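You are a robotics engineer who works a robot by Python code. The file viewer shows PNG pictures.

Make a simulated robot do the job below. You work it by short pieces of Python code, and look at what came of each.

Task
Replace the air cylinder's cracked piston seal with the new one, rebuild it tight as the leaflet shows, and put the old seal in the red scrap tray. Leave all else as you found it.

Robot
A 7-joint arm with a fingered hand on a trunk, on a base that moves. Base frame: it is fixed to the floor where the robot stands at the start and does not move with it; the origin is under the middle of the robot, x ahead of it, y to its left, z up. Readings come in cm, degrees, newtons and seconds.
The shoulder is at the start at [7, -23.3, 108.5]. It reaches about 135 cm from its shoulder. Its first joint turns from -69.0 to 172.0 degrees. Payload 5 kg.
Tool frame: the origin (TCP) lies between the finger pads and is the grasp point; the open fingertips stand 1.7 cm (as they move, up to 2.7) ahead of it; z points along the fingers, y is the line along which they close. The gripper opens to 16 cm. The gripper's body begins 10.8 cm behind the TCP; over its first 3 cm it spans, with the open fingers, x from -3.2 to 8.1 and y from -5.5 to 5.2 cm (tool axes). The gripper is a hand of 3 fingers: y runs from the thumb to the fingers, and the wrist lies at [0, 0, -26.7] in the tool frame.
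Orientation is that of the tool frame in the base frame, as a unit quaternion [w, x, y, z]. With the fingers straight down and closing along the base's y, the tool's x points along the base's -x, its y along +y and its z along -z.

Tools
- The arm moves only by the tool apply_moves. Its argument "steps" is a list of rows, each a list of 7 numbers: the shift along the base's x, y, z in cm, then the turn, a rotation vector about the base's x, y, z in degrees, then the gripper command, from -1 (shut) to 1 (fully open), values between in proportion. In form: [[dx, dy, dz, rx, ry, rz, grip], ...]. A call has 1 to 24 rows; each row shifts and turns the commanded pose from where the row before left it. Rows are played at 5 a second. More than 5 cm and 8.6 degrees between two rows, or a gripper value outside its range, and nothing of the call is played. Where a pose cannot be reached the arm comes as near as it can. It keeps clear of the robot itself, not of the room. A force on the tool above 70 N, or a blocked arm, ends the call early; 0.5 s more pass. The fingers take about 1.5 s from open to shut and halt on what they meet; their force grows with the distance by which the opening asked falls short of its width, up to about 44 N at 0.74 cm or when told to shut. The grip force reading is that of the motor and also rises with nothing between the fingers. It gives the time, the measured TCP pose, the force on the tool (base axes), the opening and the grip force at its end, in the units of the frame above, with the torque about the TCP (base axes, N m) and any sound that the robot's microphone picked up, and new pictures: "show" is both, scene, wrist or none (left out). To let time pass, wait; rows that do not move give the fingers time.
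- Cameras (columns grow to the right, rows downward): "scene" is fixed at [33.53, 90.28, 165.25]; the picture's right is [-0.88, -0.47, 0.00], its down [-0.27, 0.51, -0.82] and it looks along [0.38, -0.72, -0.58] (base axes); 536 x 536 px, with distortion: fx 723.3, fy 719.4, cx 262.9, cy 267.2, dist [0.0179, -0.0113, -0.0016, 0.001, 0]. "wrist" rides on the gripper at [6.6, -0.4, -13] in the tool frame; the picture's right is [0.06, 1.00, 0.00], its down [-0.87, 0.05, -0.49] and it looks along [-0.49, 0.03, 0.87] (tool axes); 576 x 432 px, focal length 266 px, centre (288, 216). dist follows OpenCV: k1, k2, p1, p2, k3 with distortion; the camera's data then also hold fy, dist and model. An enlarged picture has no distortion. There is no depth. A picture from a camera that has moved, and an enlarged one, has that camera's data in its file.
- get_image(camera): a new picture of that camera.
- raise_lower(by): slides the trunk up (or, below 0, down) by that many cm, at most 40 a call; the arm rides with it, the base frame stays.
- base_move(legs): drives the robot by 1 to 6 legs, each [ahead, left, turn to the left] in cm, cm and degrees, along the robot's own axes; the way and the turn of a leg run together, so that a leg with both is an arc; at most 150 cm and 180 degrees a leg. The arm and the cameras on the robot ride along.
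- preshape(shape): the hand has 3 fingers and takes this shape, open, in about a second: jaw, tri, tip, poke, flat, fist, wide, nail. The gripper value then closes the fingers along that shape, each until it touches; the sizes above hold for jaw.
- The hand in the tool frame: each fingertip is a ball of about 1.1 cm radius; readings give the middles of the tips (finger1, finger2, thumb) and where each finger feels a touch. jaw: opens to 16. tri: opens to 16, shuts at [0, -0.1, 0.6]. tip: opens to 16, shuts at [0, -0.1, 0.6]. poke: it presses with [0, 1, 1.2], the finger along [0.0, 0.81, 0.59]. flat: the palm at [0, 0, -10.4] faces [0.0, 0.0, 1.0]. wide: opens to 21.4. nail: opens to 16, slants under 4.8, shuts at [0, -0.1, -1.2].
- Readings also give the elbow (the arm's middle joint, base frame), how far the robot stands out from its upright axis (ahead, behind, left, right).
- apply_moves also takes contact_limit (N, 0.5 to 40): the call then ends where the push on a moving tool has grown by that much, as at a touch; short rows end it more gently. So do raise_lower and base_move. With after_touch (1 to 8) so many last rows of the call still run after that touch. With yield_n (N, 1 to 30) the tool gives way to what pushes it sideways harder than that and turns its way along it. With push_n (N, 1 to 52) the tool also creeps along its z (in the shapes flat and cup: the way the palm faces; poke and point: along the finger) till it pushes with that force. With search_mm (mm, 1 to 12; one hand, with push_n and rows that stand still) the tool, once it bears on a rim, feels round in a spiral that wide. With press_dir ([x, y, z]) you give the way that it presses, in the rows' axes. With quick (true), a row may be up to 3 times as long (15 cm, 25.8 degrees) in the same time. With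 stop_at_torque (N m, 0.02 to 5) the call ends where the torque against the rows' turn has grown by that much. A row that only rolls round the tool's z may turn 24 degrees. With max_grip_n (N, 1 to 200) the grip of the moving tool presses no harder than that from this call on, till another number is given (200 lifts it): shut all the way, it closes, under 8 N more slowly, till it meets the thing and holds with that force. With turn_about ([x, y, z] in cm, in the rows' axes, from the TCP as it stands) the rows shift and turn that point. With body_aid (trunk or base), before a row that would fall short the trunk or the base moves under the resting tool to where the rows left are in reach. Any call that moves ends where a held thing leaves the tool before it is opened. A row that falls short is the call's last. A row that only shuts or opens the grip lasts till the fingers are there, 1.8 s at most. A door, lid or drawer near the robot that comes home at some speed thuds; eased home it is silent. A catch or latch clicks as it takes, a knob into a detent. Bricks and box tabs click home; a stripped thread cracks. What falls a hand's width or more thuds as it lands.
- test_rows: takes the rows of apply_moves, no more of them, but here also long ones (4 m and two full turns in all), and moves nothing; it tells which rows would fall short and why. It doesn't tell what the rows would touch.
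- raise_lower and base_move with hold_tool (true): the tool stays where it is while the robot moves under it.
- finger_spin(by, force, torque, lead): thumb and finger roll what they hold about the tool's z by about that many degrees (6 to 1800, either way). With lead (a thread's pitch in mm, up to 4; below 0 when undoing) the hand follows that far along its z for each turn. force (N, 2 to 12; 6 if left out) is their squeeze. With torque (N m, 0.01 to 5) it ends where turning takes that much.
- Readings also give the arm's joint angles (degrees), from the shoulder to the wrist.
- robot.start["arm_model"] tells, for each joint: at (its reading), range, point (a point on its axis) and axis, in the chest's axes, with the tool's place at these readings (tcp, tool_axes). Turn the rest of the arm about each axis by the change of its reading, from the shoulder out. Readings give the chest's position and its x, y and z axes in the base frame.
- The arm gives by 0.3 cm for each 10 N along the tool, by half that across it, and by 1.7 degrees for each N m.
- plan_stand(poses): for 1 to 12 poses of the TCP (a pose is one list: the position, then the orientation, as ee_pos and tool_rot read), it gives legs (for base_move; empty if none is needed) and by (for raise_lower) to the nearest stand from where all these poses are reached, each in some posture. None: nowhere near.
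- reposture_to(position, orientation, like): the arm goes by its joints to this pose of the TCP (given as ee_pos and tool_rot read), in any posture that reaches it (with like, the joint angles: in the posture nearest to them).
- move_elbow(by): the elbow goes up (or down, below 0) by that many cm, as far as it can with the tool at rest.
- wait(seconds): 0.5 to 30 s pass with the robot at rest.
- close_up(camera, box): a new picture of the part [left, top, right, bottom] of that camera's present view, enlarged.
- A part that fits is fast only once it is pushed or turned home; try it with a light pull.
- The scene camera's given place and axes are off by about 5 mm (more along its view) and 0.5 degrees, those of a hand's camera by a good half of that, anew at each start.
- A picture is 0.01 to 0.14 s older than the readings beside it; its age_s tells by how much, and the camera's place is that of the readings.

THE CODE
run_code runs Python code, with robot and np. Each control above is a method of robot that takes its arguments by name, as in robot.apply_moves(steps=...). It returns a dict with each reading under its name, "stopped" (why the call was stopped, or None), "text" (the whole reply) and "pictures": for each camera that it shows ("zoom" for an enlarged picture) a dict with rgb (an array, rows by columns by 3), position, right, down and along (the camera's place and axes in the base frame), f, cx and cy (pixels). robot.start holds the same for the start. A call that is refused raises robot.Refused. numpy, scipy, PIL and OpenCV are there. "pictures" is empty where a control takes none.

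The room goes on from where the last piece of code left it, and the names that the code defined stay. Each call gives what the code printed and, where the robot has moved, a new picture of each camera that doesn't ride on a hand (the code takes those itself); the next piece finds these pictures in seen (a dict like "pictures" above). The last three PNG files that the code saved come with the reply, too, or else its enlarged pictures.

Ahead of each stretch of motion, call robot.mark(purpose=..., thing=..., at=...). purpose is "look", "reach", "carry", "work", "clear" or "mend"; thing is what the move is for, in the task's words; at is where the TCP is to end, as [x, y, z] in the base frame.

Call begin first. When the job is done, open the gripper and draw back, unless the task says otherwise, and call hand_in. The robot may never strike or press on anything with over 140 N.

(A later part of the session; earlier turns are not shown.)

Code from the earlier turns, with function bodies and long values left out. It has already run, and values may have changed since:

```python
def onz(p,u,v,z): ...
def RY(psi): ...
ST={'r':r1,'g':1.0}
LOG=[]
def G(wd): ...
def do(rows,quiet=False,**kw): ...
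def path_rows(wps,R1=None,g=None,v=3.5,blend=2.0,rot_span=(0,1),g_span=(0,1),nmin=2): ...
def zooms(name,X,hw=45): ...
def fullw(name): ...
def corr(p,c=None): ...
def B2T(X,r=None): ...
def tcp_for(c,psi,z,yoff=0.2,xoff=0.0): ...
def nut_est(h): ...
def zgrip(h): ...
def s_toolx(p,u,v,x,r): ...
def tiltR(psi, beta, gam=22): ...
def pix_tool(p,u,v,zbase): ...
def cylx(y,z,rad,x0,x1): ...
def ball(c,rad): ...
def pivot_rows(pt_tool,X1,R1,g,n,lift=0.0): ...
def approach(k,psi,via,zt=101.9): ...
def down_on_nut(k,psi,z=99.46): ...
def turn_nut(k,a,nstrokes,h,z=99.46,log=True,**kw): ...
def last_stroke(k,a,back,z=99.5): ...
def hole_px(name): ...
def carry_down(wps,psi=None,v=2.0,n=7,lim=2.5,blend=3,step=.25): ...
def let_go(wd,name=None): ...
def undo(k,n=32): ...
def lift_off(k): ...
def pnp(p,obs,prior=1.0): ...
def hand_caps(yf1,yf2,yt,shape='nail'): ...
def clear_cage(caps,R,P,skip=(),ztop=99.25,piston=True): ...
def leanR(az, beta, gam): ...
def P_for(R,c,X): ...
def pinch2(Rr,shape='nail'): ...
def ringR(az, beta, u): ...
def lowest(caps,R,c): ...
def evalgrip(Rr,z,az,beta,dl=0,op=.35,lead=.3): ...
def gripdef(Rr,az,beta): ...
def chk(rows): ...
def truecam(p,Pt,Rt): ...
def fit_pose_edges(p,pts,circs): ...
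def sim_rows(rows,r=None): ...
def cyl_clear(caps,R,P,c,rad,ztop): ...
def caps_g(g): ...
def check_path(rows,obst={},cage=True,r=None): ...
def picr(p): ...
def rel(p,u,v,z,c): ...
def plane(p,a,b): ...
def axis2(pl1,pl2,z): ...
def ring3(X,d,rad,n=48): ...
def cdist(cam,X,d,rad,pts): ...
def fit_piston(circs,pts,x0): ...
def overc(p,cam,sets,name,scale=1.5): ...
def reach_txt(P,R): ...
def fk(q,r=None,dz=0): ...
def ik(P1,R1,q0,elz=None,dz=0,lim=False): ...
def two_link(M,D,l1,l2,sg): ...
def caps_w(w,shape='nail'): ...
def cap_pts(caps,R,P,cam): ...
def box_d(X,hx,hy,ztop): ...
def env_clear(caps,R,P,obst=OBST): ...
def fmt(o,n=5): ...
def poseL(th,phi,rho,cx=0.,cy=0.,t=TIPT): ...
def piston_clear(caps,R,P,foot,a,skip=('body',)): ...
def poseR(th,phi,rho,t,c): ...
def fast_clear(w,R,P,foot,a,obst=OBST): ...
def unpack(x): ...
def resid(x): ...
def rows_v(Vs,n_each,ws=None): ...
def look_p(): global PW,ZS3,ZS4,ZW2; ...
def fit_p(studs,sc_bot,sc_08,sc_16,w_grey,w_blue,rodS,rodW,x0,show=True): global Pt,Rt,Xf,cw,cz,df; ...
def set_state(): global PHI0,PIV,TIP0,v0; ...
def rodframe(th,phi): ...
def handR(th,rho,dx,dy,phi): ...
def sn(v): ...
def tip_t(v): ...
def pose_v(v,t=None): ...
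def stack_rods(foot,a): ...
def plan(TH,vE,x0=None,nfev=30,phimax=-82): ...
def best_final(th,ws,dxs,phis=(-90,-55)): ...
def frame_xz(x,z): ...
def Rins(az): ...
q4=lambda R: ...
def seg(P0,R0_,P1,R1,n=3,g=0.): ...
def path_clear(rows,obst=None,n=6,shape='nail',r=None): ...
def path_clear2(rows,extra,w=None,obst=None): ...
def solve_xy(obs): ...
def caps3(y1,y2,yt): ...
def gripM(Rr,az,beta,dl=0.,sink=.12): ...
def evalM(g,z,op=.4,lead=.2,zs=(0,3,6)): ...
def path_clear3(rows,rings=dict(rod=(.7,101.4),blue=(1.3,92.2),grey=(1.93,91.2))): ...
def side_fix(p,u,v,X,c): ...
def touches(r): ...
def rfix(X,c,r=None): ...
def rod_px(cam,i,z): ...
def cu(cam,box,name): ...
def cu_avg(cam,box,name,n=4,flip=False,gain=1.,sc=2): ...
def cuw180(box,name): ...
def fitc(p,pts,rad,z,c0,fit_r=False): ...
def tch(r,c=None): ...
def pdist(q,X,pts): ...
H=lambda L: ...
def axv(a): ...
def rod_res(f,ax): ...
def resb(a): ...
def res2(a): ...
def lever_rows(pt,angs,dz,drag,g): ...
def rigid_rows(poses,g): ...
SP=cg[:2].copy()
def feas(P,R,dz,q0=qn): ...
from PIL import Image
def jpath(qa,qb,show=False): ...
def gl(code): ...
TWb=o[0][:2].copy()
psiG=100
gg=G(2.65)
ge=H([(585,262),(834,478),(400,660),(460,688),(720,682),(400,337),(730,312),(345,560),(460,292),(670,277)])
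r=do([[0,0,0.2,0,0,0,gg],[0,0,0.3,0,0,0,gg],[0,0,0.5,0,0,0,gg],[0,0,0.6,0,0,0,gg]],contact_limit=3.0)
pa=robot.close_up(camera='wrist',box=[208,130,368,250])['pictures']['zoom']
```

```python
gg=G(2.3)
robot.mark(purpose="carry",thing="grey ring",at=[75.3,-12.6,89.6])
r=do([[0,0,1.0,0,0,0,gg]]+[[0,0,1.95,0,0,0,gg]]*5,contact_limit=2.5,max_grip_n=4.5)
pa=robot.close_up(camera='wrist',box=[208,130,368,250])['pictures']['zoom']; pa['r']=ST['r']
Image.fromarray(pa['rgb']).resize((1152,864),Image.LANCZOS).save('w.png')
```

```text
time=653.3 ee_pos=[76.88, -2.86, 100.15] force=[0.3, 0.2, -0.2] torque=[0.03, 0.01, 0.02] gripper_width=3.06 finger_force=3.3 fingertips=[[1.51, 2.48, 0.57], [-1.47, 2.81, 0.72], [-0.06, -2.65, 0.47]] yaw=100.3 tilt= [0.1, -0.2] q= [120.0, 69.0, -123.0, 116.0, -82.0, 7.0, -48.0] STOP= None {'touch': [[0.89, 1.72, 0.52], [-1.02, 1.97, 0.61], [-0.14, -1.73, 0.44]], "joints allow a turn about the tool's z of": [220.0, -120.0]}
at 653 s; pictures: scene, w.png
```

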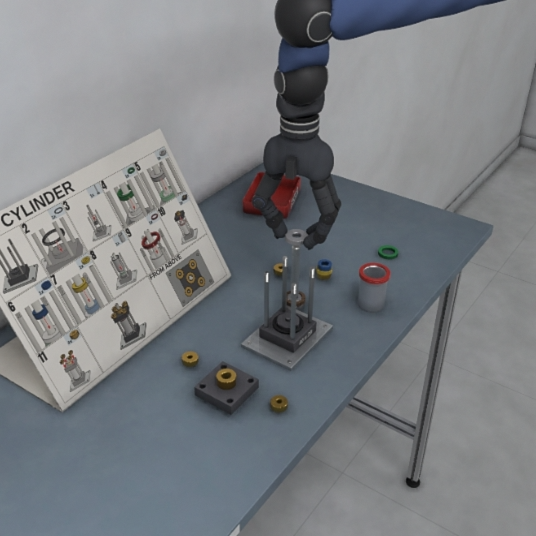

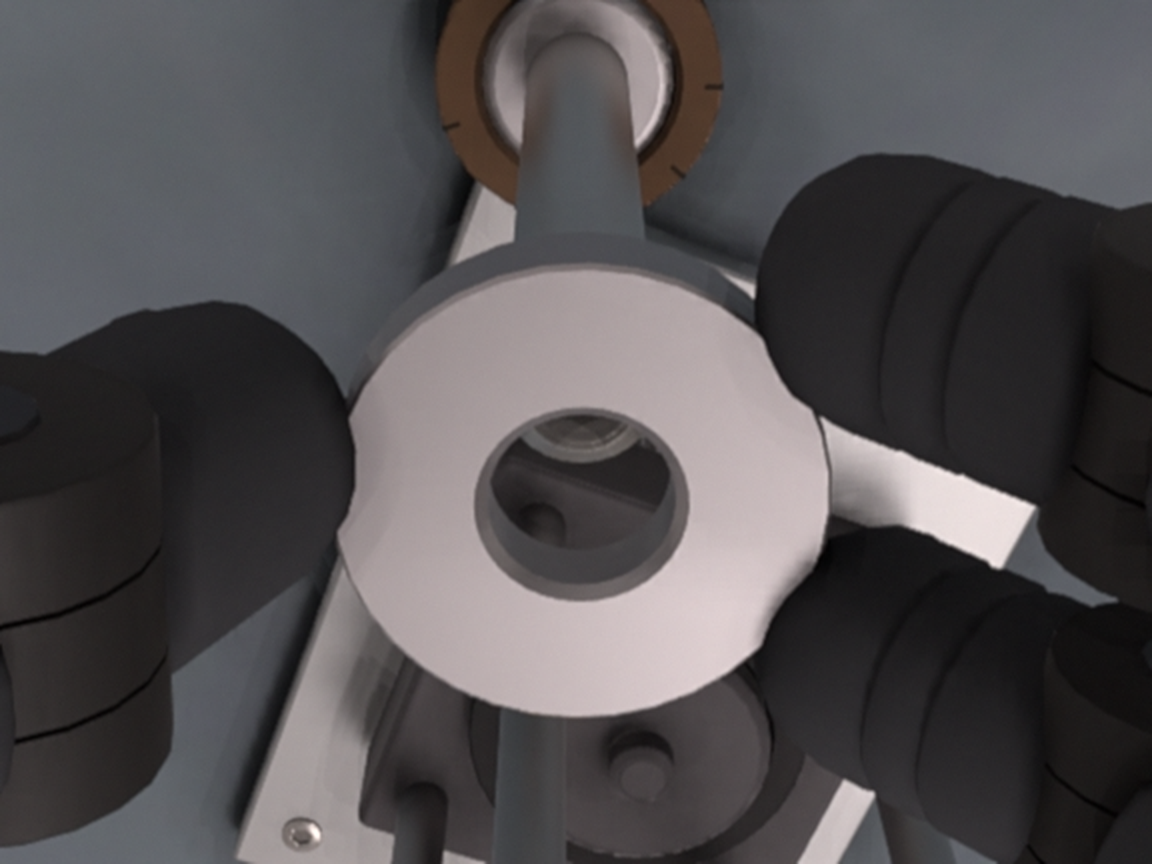

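```python
psiG2=104
Pt_=tcp_for(TWb,psiG2,90.7,yoff=0.19,xoff=-0.18)
print(Pt_, Pt_+RY(psiG2).apply([-0.18,0.19,0]))
robot.mark(purpose="carry",thing="grey ring",at=[round(Pt_[0],1),round(Pt_[1],1),89.7])
rows=path_rows([np.array([76.1,-8.0,100.2]),Pt_+[0,0,3.5],Pt_],R1=RY(psiG2),g=gg,v=2.0,blend=2.0)
assert chk(rows); r=do(rows)
pa=robot.close_up(camera='wrist',box=[208,110,368,230])['pictures']['zoom']; pa['r']=ST['r']
Image.fromarray(pa['rgb']).resize((1152,864),Image.LANCZOS).save('w.png')
ps=zooms('s.png',[75,-12,88.5],35)
```

```text
[ 75.39635492 -12.79040953  90.7       ] [ 75.16845279 -12.66172146  90.7       ]
time=655.9 ee_pos=[75.26, -12.81, 90.8] force=[-0.5, 0.8, -0.4] torque=[0.04, 0.01, -0.01] gripper_width=3.07 finger_force=3.1 fingertips=[[1.51, 2.48, 0.57], [-1.47, 2.81, 0.72], [-0.06, -2.65, 0.47]] yaw=103.6 tilt= [-0.2, 0.1] q= [117.0, 77.0, -129.0, 111.0, -76.0, 1.0, -64.0] STOP= None {'touch': [[0.88, 1.73, 0.56], [-1.1, 2.0, 0.64], [-0.11, -1.7, 0.59]], "joints allow a turn about the tool's z of": [230.0, -100.0]}
at 656 s; pictures: scene, w.png, s.png
```

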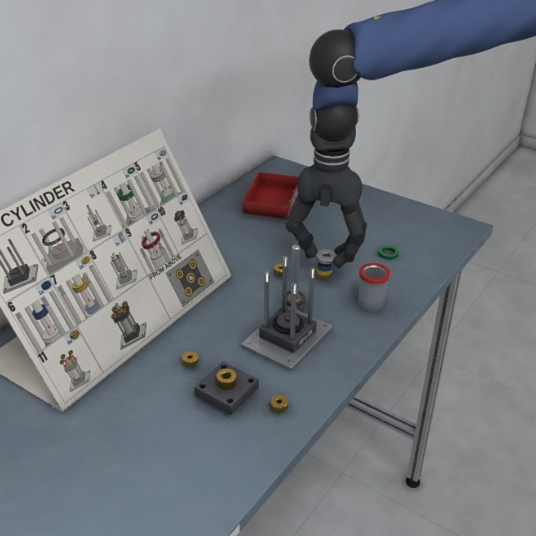

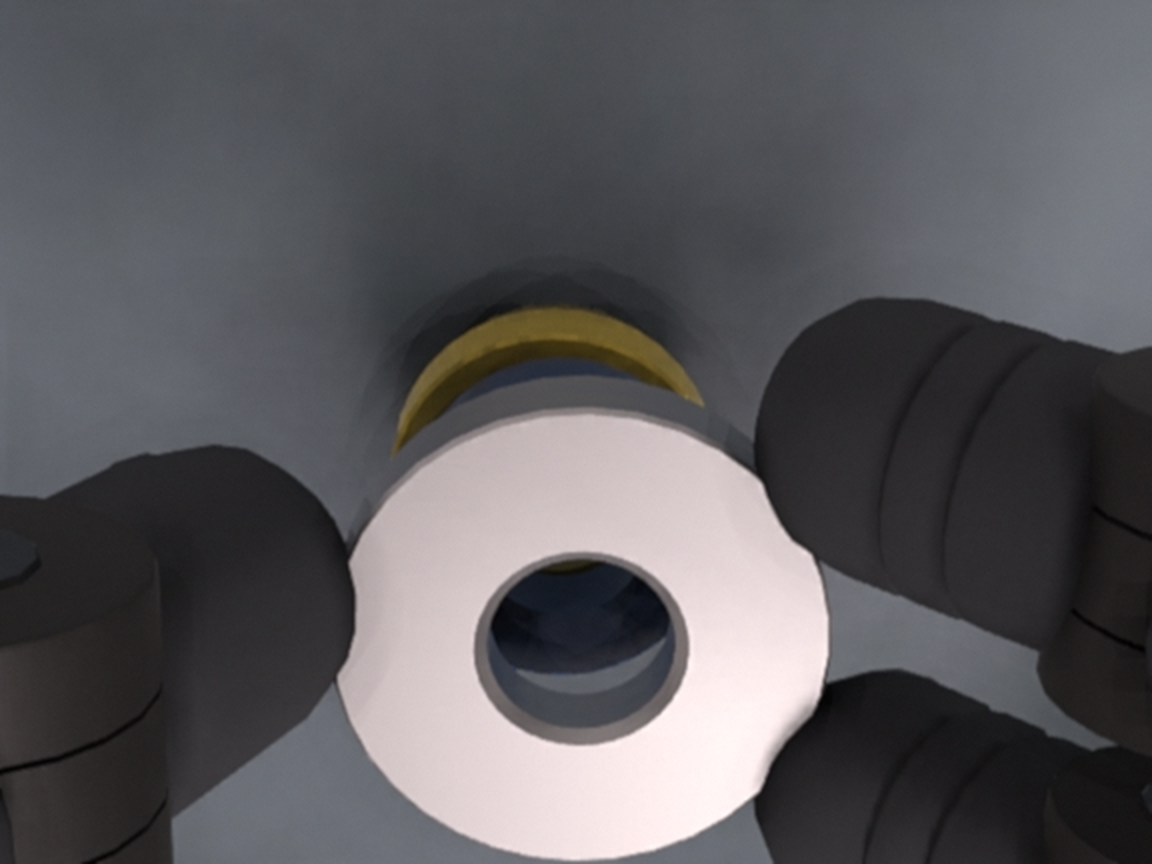

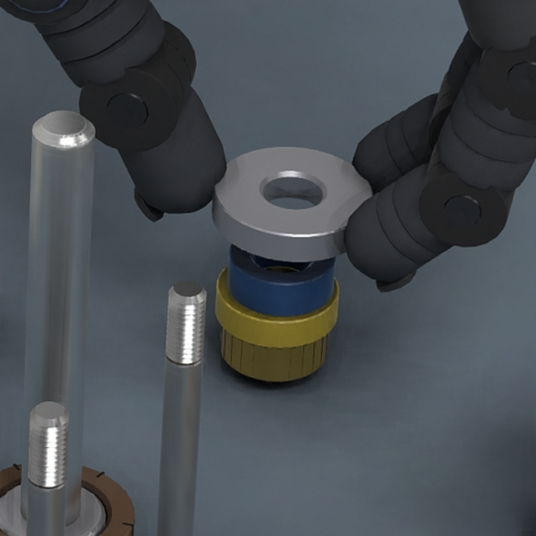

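```python
qa_=corr(pa)
def fit_multi(p,sets,c0):
    from scipy.optimize import least_squares
    q=corr(p) if 'r' in p else p
    XS=[(np.array([onz(q,u,v,z)[:2] for u,v in pts]),rad) for pts,rad,z in sets]
    f_=lambda c: np.concatenate([np.linalg.norm(X-c,axis=1)-rad for X,rad in XS])
    o=least_squares(f_,np.array(c0,float)); return o.x,np.round(o.fun,2)
ct,res_=fit_multi(pa,[(H([(550,306),(420,373),(688,376),(470,328),(630,323),(399,420)]),1.5,86.43),(H([(570,674),(512,663),(640,659)]),1.3,88.23)],TWb); print('tower',ct,res_)
ge=H([(585,405),(831,625),(585,861),(400,800),(740,808),(400,481),(730,456),(345,705)])
zt=ST['r']['ee_pos'][2]-0.68
o=fitc(pa,ge,1.925,zt,TWb,True); print('grey',np.round(o[0],3),np.round(o[1],2)); dxy=ct-o[0][:2]; print(dxy)
```

```text
tower [ 75.10475183 -12.68369687] [-0.01  0.01 -0.04 -0.   -0.01  0.   -0.02 -0.07  0.04]
grey [ 74.911 -12.634   1.92 ] [ 0.03 -0.   -0.    0.04 -0.   -0.01 -0.02 -0.03]
[ 0.19330542 -0.04957162]
at 656 s; pictures: none, as the robot has not moved
```

```python
robot.mark(purpose="carry",thing="grey ring",at=[75.4,-12.85,89.7])
r=do([[0.12,-0.03,-0.4,0,0,0,gg],[0.05,-0.01,-0.3,0,0,0,gg]]+[[0,0,-0.15,0,0,0,gg]]*4,contact_limit=1.6)
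ps=zooms('s.png',[75,-12,88.5],35)
pa=robot.close_up(camera='wrist',box=[208,110,368,230])['pictures']['zoom']; pa['r']=ST['r']
Image.fromarray(pa['rgb']).resize((1152,864),Image.LANCZOS).save('w.png')
```

```text
time=658.0 ee_pos=[75.46, -12.96, 89.53] force=[-0.8, -0.8, 1.8] torque=[0.0, 0.01, -0.02] gripper_width=3.09 finger_force=3.2 fingertips=[[1.45, 2.41, 0.46], [-1.49, 2.79, 0.54], [-0.06, -2.65, 0.47]] yaw=103.6 tilt= [-0.1, 0.2] q= [115.0, 77.0, -129.0, 110.0, -75.0, 0.0, -64.0] STOP= stopped in row 6: the force on the tool changed by as much as was asked; the commanded pose now lies on the row's line, as far along as the tool got {'touch': [[0.98, 1.74, 0.55], [-1.15, 2.04, 0.57], [-0.21, -1.67, 0.49]], "joints allow a turn about the tool's z of": [230.0, -100.0], 'stopped in row 6': "the force on the tool changed by as much as was asked; the commanded pose now lies on the row's line, as far along as the tool got"}
at 658 s; pictures: scene, s.png, w.png
```

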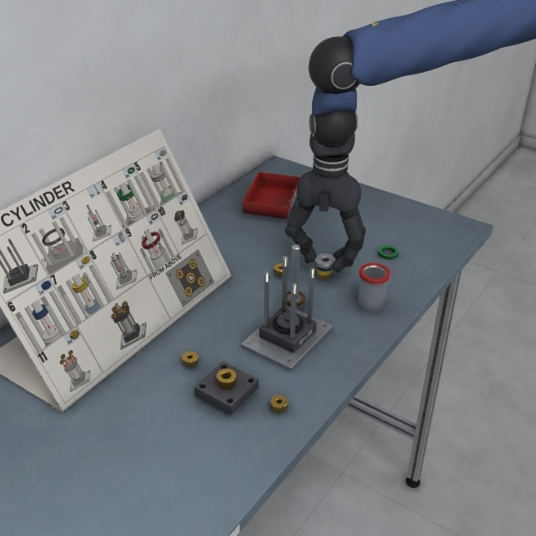

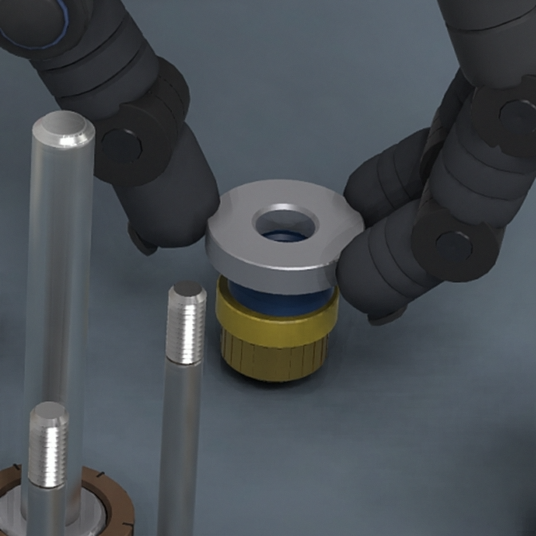

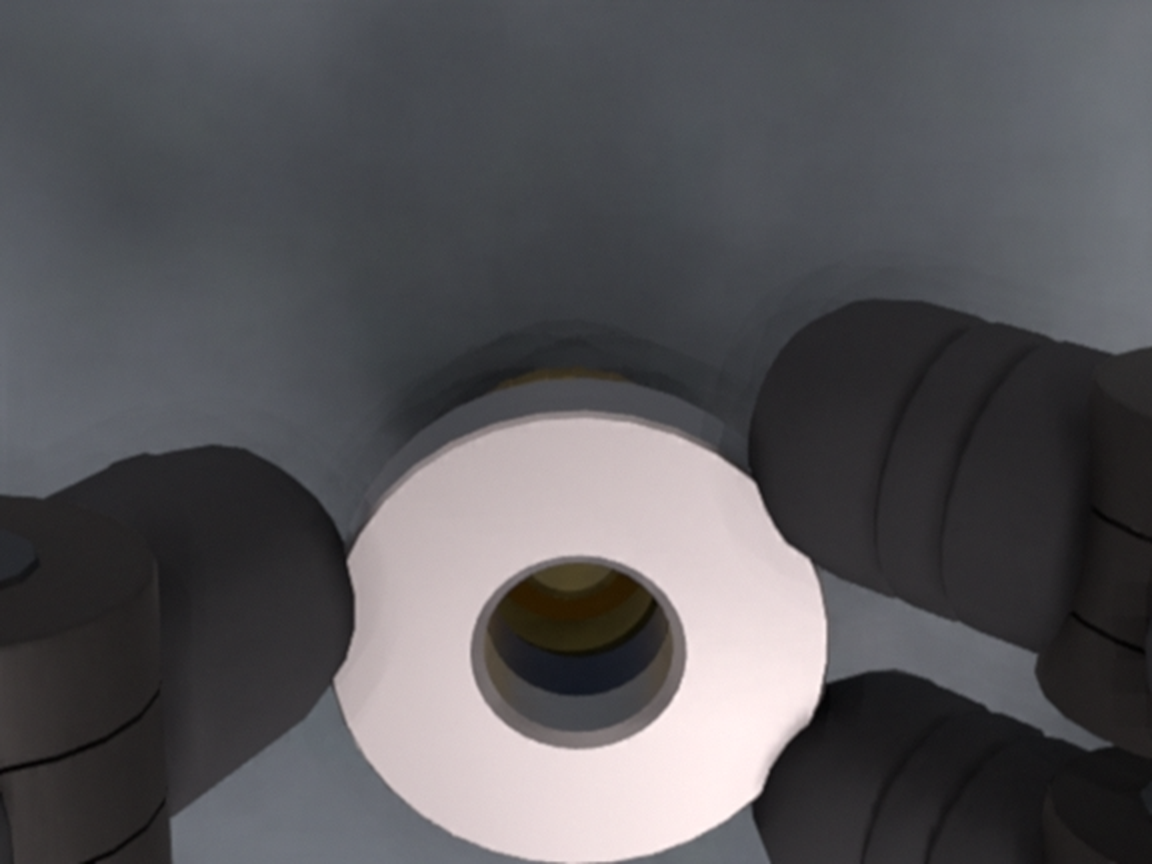

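```python
robot.mark(purpose="clear",thing="grey ring",at=[75.5,-12.9,92])
r=do([[0,0,0.05,0,0,0,G(3.5)],[0,0,0.0,0,0,0,G(4.0)],[0,0,0.1,0,0,0,G(4.7)]],quiet=True)
Ph=tcp_for(np.array([76.6,-2.87]),psiG,88.3,yoff=0.03,xoff=-0.02)
robot.mark(purpose="reach",thing="old piston seal",at=[round(Ph[0],1),round(Ph[1],1),87.2])
P_=np.array(ST['r']['ee_pos'])
rows=path_rows([P_+[0,0.1,2.7],Ph+[0,-0.3,3.6],Ph],R1=RY(psiG),g=G(5.0),v=1.7,blend=1.5,g_span=(0,0.2))
assert chk(rows); r=do(rows)
pa=robot.close_up(camera='wrist',box=[208,110,368,230])['pictures']['zoom']; pa['r']=ST['r']
Image.fromarray(pa['rgb']).resize((1152,864),Image.LANCZOS).save('w.png')
ps=zooms('s.png',[76,-6,88],50)
```

```text
time=662.2 ee_pos=[76.73, -2.73, 88.2] force=[-0.1, -0.3, -0.4] torque=[0.0, -0.01, -0.03] gripper_width=4.9 finger_force=0.1 fingertips=[[1.51, 3.51, 0.7], [-1.49, 3.48, 0.57], [-0.04, -3.66, 0.5]] yaw=100.1 tilt= [-0.3, -0.2] q= [111.0, 68.0, -127.0, 114.0, -71.0, -0.0, -49.0] STOP= None {"joints allow a turn about the tool's z of": [220.0, -120.0]}
at 662 s; pictures: scene, w.png, s.png
```

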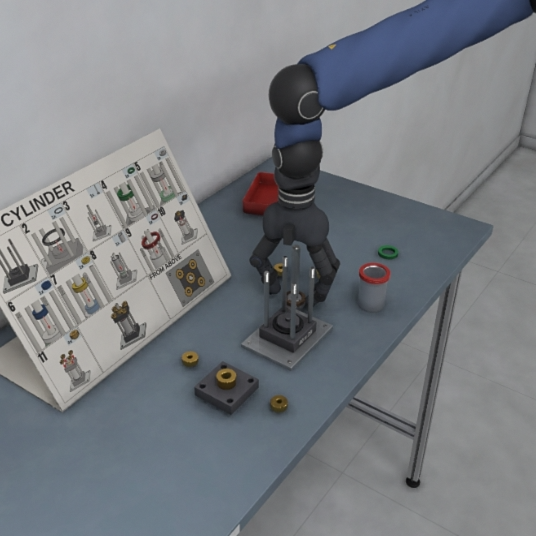

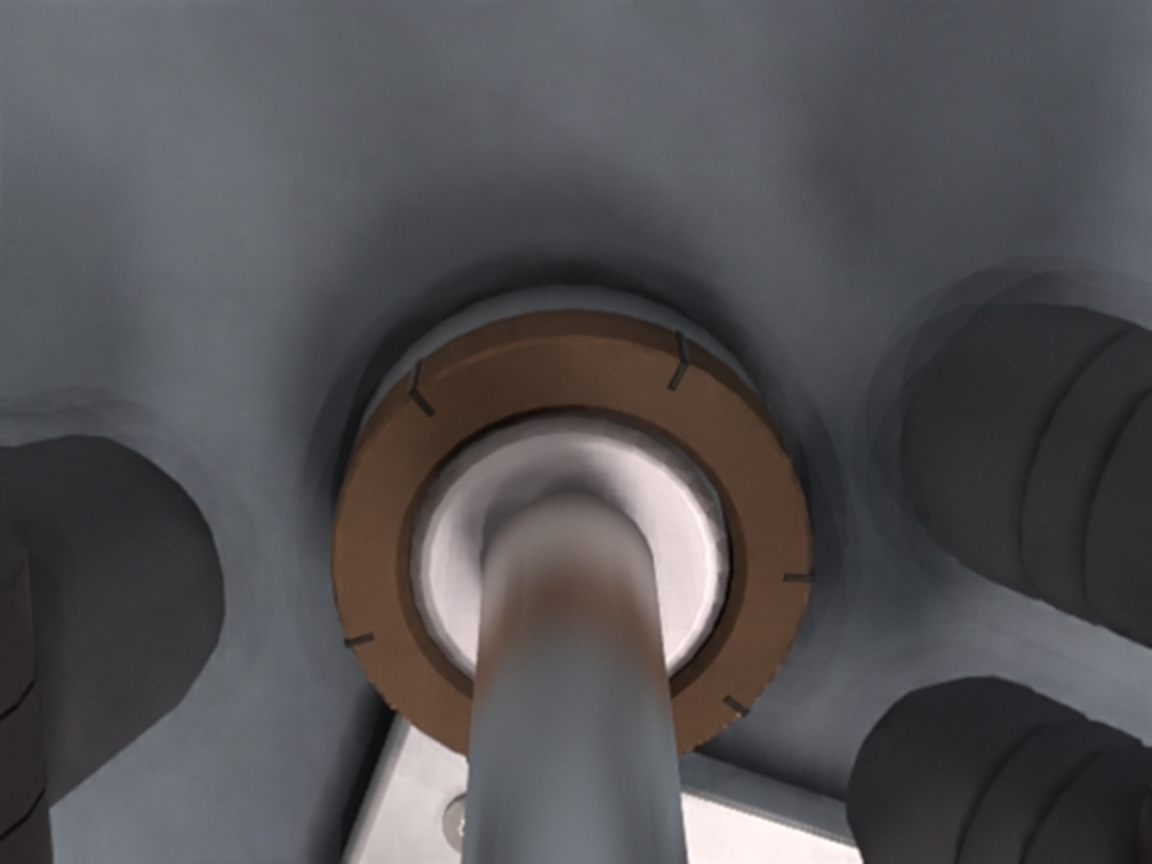

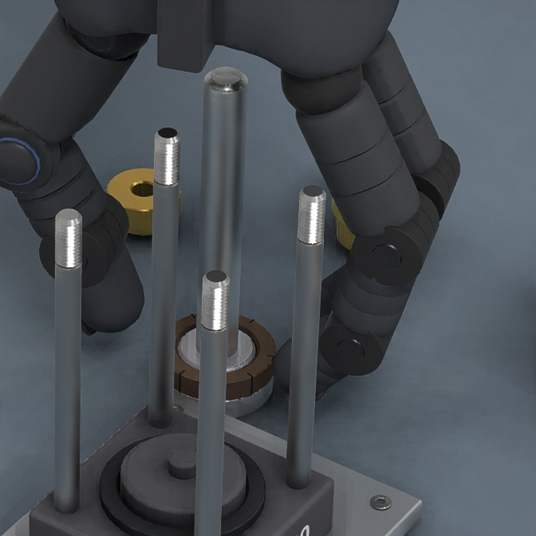

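```python
se=H([(332,565),(812,565),(570,336),(392,708),(745,716),(465,757),(682,755),(412,391),(686,362),(350,478),(795,478)])
o=fitc(pa,se,1.95,86.63,SP,True); ct_=B2T([*o[0][:2],86.63]); print('seal',np.round(o[0],3),np.round(o[1],2),np.round(ct_,2)); SPn=o[0][:2].copy()
d=RY(psiG).apply([ct_[0]+0.02,ct_[1]-0.1,0]); d=np.clip(d,-0.25,0.25); print(d)
robot.mark(purpose="reach",thing="old piston seal",at=[76.7,-2.8,87.15])
r=do([[d[0]*0.6,d[1]*0.6,-0.5,0,0,0,G(4.6)],[d[0]*0.4,d[1]*0.4,-0.35,0,0,0,G(4.25)],[0,0,-0.25,0,0,0,G(3.9)]],contact_limit=3.0)
gs=G(2.5)
r=do([[0,0,0,0,0,0,gs]],max_grip_n=4.5)
pa=robot.close_up(camera='wrist',box=[208,130,368,250])['pictures']['zoom']; pa['r']=ST['r']
Image.fromarray(pa['rgb']).resize((1152,864),Image.LANCZOS).save('w.png')
ps=zooms('s.png',[76.5,-3,88],40)
```

```text
seal [76.465 -2.793  1.943] [-0.01 -0.01  0.01  0.01  0.03 -0.01 -0.    0.02  0.   -0.01 -0.02] [0.01 0.26 1.57]
[-0.15509326 -0.05993199  0.        ]
time=663.3 ee_pos=[76.49, -2.9, 87.06] force=[1.0, 0.5, -0.8] torque=[-0.03, 0.0, 0.0] gripper_width=4.08 finger_force=0.1 fingertips=[[1.5, 2.97, 0.59], [-1.46, 3.1, 0.53], [0.01, -3.14, 0.35]] yaw=100.1 tilt= [-0.3, -0.2] q= [109.0, 68.0, -127.0, 114.0, -70.0, -1.0, -49.0] STOP= None {'touch': [None, None, [-0.05, -1.92, 0.55]], "joints allow a turn about the tool's z of": [220.0, -120.0]}
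time=664.6 ee_pos=[76.48, -2.91, 87.07] force=[0.3, 0.2, 0.6] torque=[0.02, 0.02, 0.0] gripper_width=3.25 finger_force=4.1 fingertips=[[1.51, 2.21, 0.65], [-1.57, 2.47, 0.66], [0.01, -3.04, 0.45]] yaw=100.1 tilt= [-0.3, -0.2] q= [110.0, 68.0, -127.0, 114.0, -70.0, -1.0, -49.0] STOP= None {'mean force': [-0.05, 0.03, 0.06], 'touch': [[0.96, 1.48, 0.63], [-1.11, 1.61, 0.64], [-0.04, -1.84, 0.4]], "joints allow a turn about the tool's z of": [220.0, -120.0]}
at 665 s; pictures: scene, w.png, s.png
```

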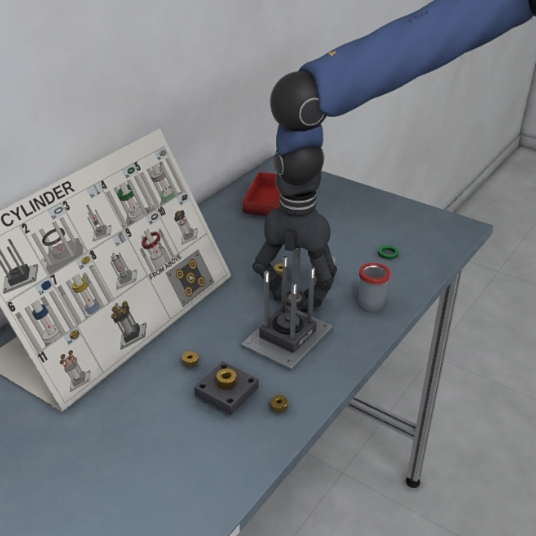

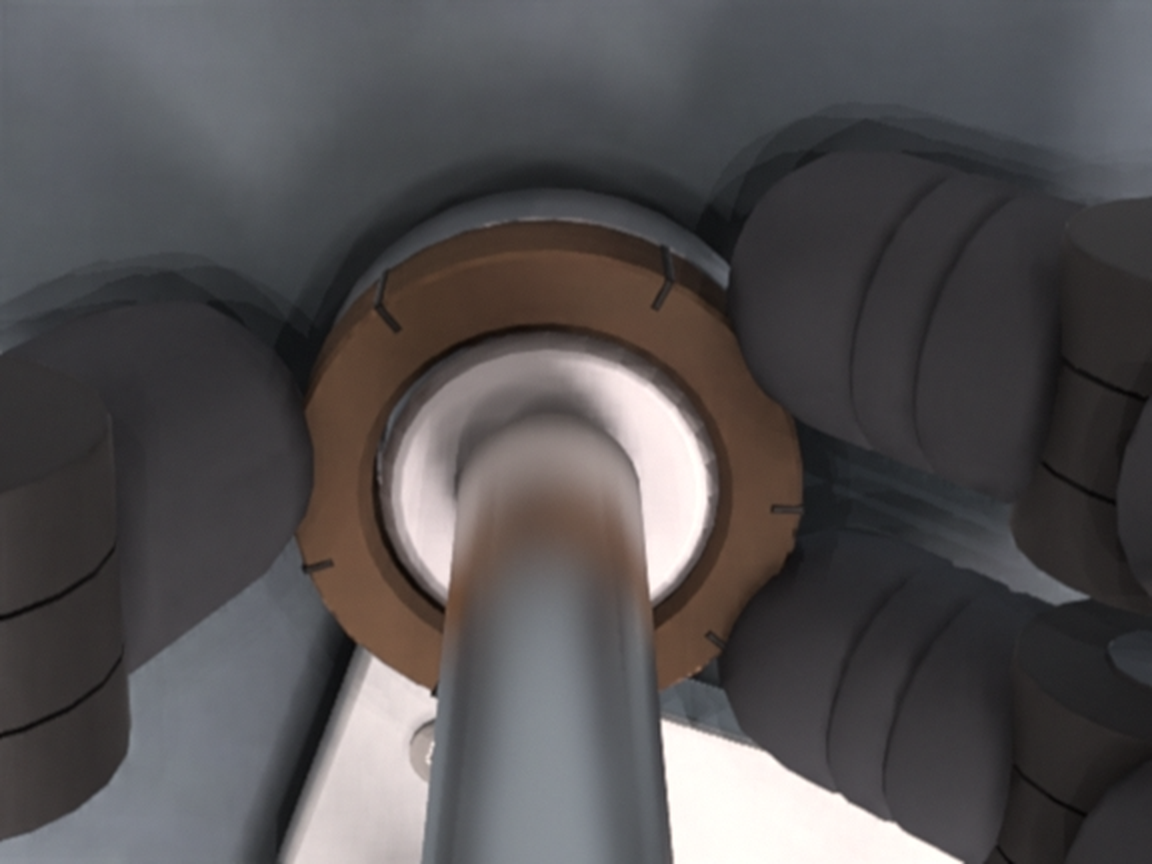

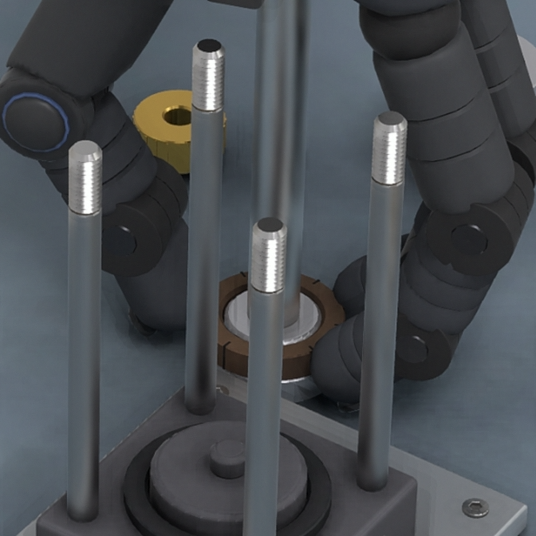

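```python
robot.mark(purpose="carry",thing="old piston seal",at=[97.4,-34.8,87.3])
r=do([[0,0,0.2,0,0,0,gs],[0,0,0.3,0,0,0,gs],[0,0,0.4,0,0,0,gs],[0,0,0.5,0,0,0,gs]],contact_limit=3.0)
pa=robot.close_up(camera='wrist',box=[208,130,368,250])['pictures']['zoom']; pa['r']=ST['r']
Image.fromarray(pa['rgb']).resize((1152,864),Image.LANCZOS).save('w.png')
ps=zooms('s.png',[76.5,-3,88],40)
```

```text
time=665.9 ee_pos=[76.46, -2.76, 88.6] force=[0.0, 0.3, 0.3] torque=[-0.01, 0.03, 0.0] gripper_width=3.18 finger_force=4.3 fingertips=[[1.51, 2.21, 0.65], [-1.52, 2.4, 0.61], [0.01, -3.04, 0.45]] yaw=100.1 tilt= [-0.3, -0.2] q= [110.0, 68.0, -127.0, 114.0, -71.0, -0.0, -49.0] STOP= None {'touch': [[1.03, 1.52, 0.48], [-1.0, 1.62, 0.58], [-0.04, -1.98, 0.41]], "joints allow a turn about the tool's z of": [220.0, -120.0]}
at 666 s; pictures: scene, w.png, s.png
```

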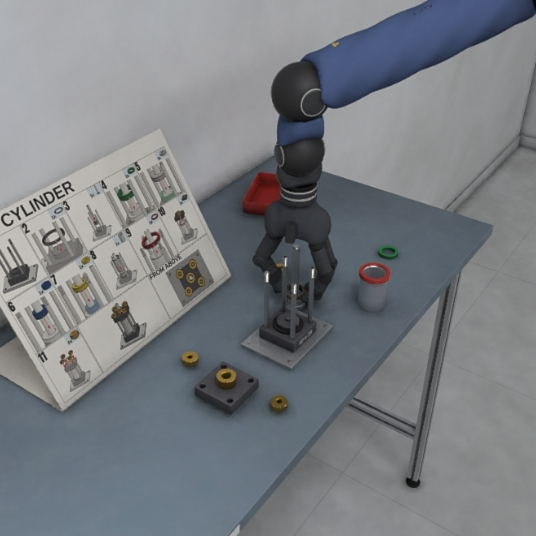

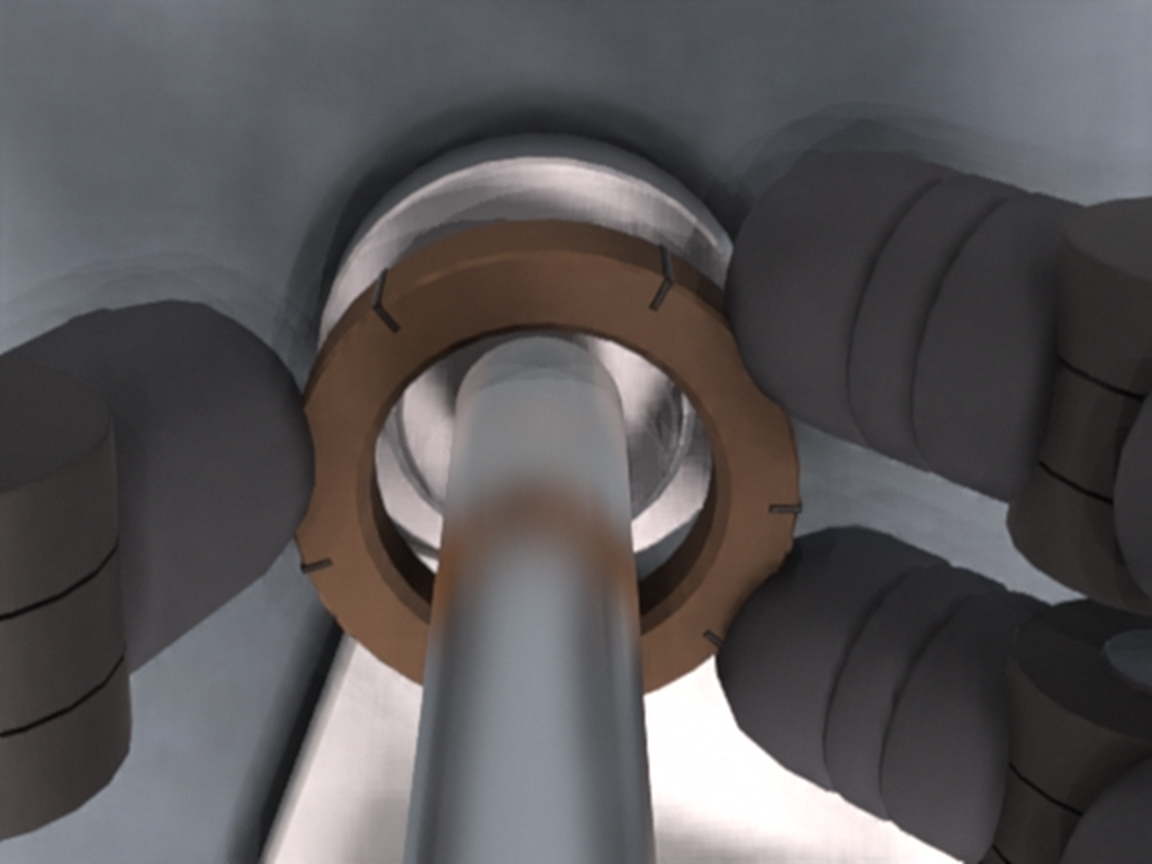

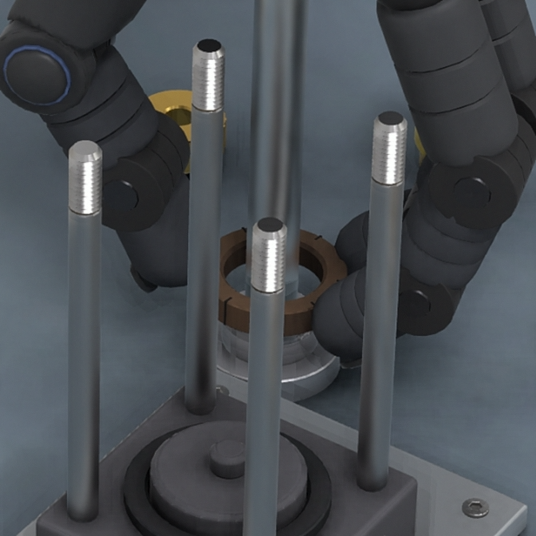

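```python
robot.mark(purpose="carry",thing="old piston seal",at=[97.4,-34.8,87.4])
P_=np.array(ST['r']['ee_pos'])
rows=path_rows([np.array([P_[0],P_[1],102.0]),np.array([80.5,-14,101.0]),np.array([97.2,-34.6,96.0]),np.array([97.3,-34.8,91.8])],R1=RY(20),g=gs,v=2.6,blend=1.8,rot_span=(0.27,0.88))
A=np.array(rows); C=P_+np.cumsum(A[:,:3],0); print(len(rows)); print(np.round(C[:9],2))
assert len(rows)<=48
print(chk(rows))
```

```text
28
[[ 76.46  -2.76  89.51]
 [ 76.46  -2.76  90.66]
 [ 76.46  -2.76  92.03]
 [ 76.46  -2.76  93.6 ]
 [ 76.46  -2.76  95.35]
 [ 76.46  -2.76  97.26]
 [ 76.46  -2.76  99.31]
 [ 76.58  -3.1  101.42]
 [ 77.31  -5.14 101.79]]
True
at 666 s; pictures: scene
```

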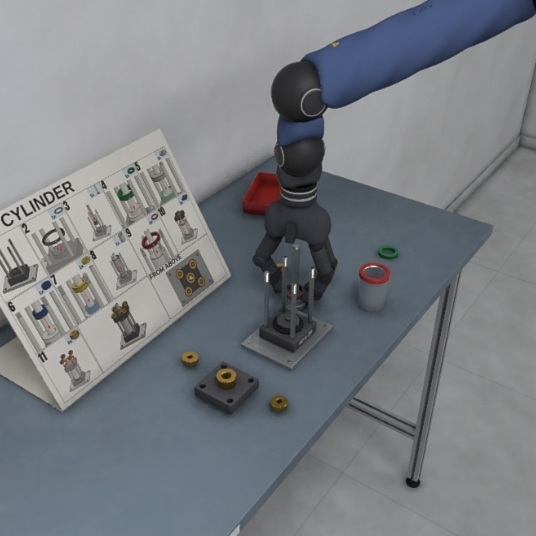

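```python
rows=path_rows([np.array([P_[0],P_[1],102.3]),np.array([80.5,-14,101.0]),np.array([97.2,-34.6,96.0]),np.array([97.3,-34.8,91.8])],R1=RY(20),g=gs,v=3.1,blend=1.8,rot_span=(0.27,0.9))
print(len(rows)); assert len(rows)<=24 and chk(rows)
r=do(rows)
pf=fullw('w.png'); ps=zooms('s.png',[97.4,-34.8,88],50)
```

```text
24
time=671.1 ee_pos=[97.54, -34.89, 91.7] force=[-0.6, 0.4, 0.5] torque=[-0.09, 0.06, -0.01] gripper_width=3.2 finger_force=4.9 fingertips=[[1.51, 2.21, 0.65], [-1.52, 2.4, 0.61], [0.01, -3.04, 0.45]] yaw=20.0 tilt= [-0.2, -0.4] q= [103.0, 59.0, -125.0, 54.0, -74.0, 19.0, -17.0] STOP= None {'touch': [[1.04, 1.46, 0.62], [-1.17, 1.63, 0.57], [-0.06, -2.01, 0.44]], "joints allow a turn about the tool's z of": [190.0, -160.0]}
at 671 s; pictures: scene, w.png, s.png
```

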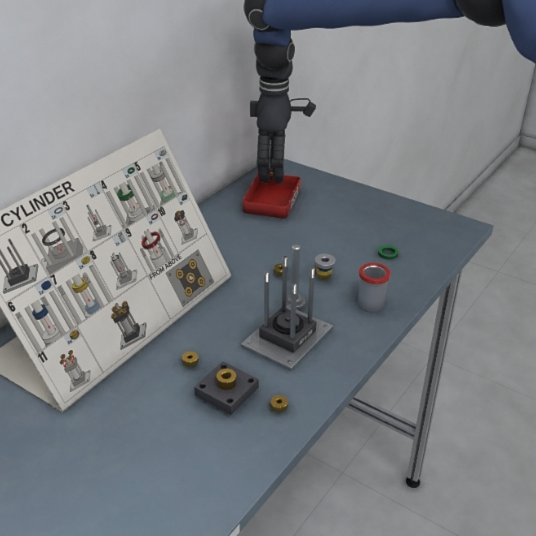

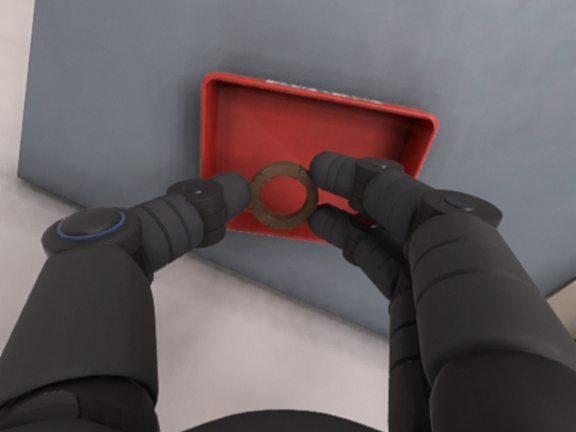

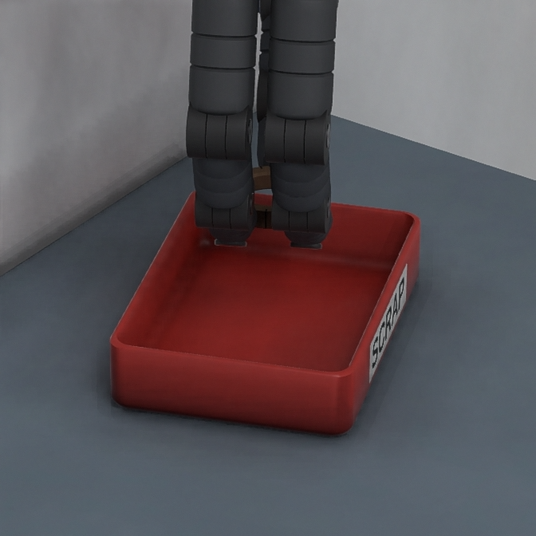

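```python
pf['r']=ST['r']; q_=corr(pf)
c1,c2=onz(q_,202,70,88.0),onz(q_,440,117,88.0); e1=onz(q_,280,238,88.0)
print(c1,c2,e1)
u=(c2-c1)/np.linalg.norm(c2-c1); nrm=np.array([u[1],-u[0],0]); wd=(e1-c1)@nrm
ctr=(c1+c2)/2+nrm*wd/2; print('centre',ctr,'long',np.linalg.norm(c2-c1),'wide',wd,'dir',np.degrees(np.arctan2(-u[0],u[1])))
P_=np.array(ST['r']['ee_pos']); tgt=np.array([ctr[0],ctr[1],88.0])+RY(15).apply([0,0.35,0])
assert np.linalg.norm(tgt[:2]-P_[:2])<2.5
robot.mark(purpose="carry",thing="old piston seal",at=[round(tgt[0],1),round(tgt[1],1),87.2])
rows=path_rows([tgt+[0,0,1.6],tgt],R1=RY(16),g=gs,v=1.2,blend=1.0,rot_span=(0,0.6))+[[0,0,-0.25,0,0,0,gs]]*4
r=do(rows,contact_limit=2.5)
pf=fullw('w.png'); ps=zooms('s.png',[97.4,-34.8,88],50)
```

```text
[ 93.58896422 -41.57943431  88.        ] [ 90.48361505 -28.20223085  88.        ] [101.9936448  -33.59667403  88.        ]
centre [ 96.90292631 -33.76110422  88.        ] long 13.732908135825772 wide 9.992084615293784 dir 13.069020972069861
time=674.2 ee_pos=[96.64, -33.48, 87.3] force=[-0.8, 0.8, 1.6] torque=[0.05, 0.07, -0.02] gripper_width=3.14 finger_force=4.4 fingertips=[[1.51, 2.21, 0.65], [-1.52, 2.4, 0.61], [0.01, -3.04, 0.45]] yaw=16.1 tilt= [-0.0, 0.1] q= [100.0, 60.0, -124.0, 57.0, -70.0, 18.0, -10.0] STOP= stopped in row 9: the force on the tool changed by as much as was asked; the commanded pose now lies on the row's line, as far along as the tool got {'touch': [[1.25, 1.9, 1.29], [-1.12, 1.58, 0.59], [-0.03, -2.02, 0.55]], "joints allow a turn about the tool's z of": [190.0, -170.0], 'stopped in row 9': "the force on the tool changed by as much as was asked; the commanded pose now lies on the row's line, as far along as the tool got"}
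at 674 s; pictures: scene, w.png, s.png
```

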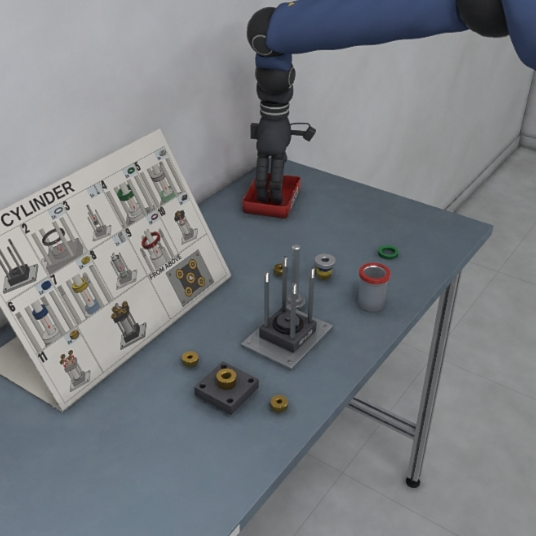

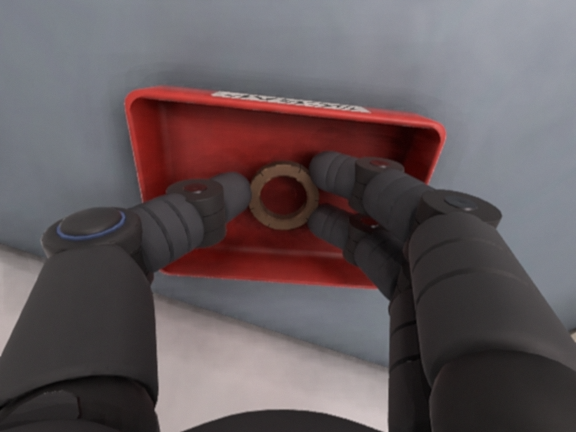

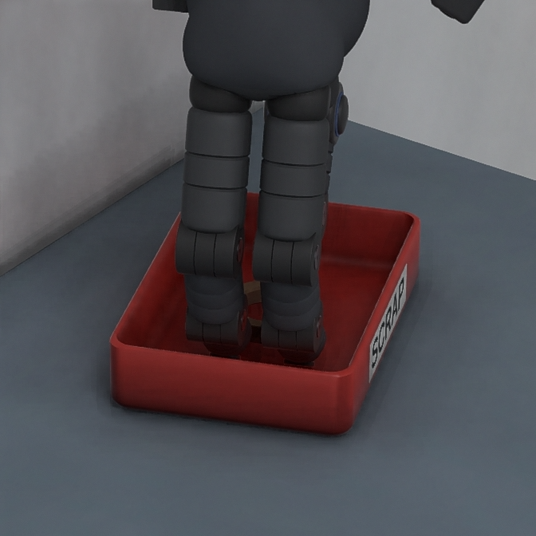

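```python
robot.mark(purpose="clear",thing="old piston seal",at=[96.6,-33.5,91.5])
r=do([[0,0,0.12,0,0,0,G(3.7)],[0,0,0.1,0,0,0,G(4.2)],[0,0,0.3,0,0,0,G(4.3)]],quiet=True)
P_=np.array(ST['r']['ee_pos'])
psiN=95
for zh in (90,89,88.3):
    rows=path_rows([P_+[0,0,4.6],np.array([84,-31,92.0]),np.array([69.0,-26.6,zh+0.5]),np.array([67.8,-26.3,zh])],R1=RY(psiN),g=G(4.3),v=3.0,blend=2.5,rot_span=(0.15,0.95))
    print(zh,len(rows),robot.test_rows(steps=rows)['text'][:260])
pf=fullw('w.png')
```

```text
90 16 every row is in reach
fingertips at the last pose, as now bent (base frame): [[64.9, -28.1, 89.5], [64.5, -25.1, 89.5], [71.1, -26.0, 89.6]]
89 16 every row is in reach
fingertips at the last pose, as now bent (base frame): [[64.9, -28.1, 88.5], [64.5, -25.1, 88.5], [71.1, -26.0, 88.6]]
88.3 16 every row is in reach
fingertips at the last pose, as now bent (base frame): [[64.9, -28.1, 87.8], [64.5, -25.1, 87.8], [71.1, -26.0, 87.9]]
at 675 s; pictures: scene, w.png
```

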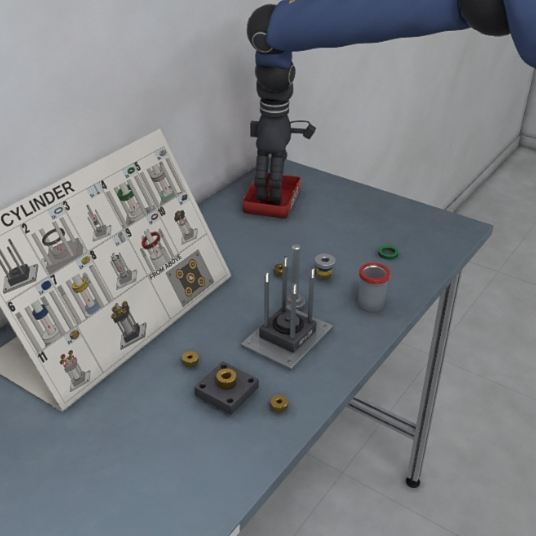

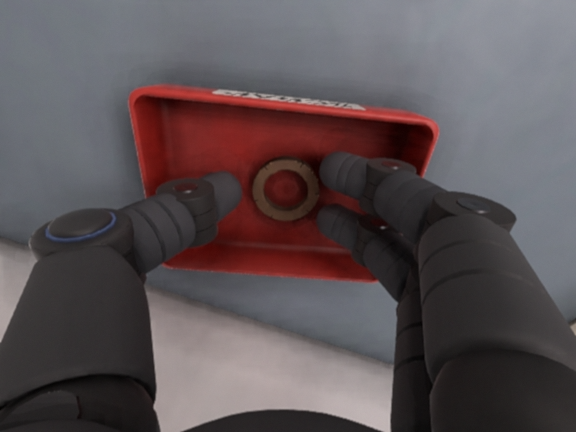

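```python
robot.mark(purpose="clear",thing="old piston seal",at=[95.5,-33.2,92.5])
r=do(path_rows([P_+[0,0,3.0],P_+[-1.2,0.3,4.9]],g=G(4.6),v=2.2,blend=1.2),quiet=True)
GRN=np.array([67.5,-26.3]); Ph=tcp_for(GRN,psiN,86.9,yoff=0.1)
robot.mark(purpose="reach",thing="new green seal",at=[round(Ph[0],1),round(Ph[1],1),84.9])
r=robot.preshape(shape='nail'); ST['r']=r; ST['g']=1.0; LOG.append(r)
rows=path_rows([np.array([84,-31,92.3]),Ph+[0.8,-0.2,2.6],Ph],R1=RY(psiN),g=G(4.4),v=2.9,blend=2.5,rot_span=(0.0,0.88),g_span=(0,0.7))
print(len(rows)); assert chk(rows); r=do(rows)
pa=robot.close_up(camera='wrist',box=[208,110,368,230])['pictures']['zoom']; pa['r']=ST['r']
Image.fromarray(pa['rgb']).resize((1152,864),Image.LANCZOS).save('w.png')
ps=zooms('s.png',[67.5,-26.3,86.5],40)
```

```text
14
time=681.9 ee_pos=[67.77, -26.45, 86.9] force=[-0.8, -0.6, 0.4] torque=[-0.02, -0.01, 0.02] gripper_width=4.3 finger_force=0.1 fingertips=[[1.44, 3.24, -1.18], [-1.52, 3.25, -1.25], [-0.04, -3.37, -1.29]] yaw=94.6 tilt= [0.2, 0.2] q= [111.0, 92.0, -122.0, 107.0, -79.0, -4.0, -72.0] STOP= None {"joints allow a turn about the tool's z of": [240.0, -90.0]}
at 682 s; pictures: scene, w.png, s.png
```

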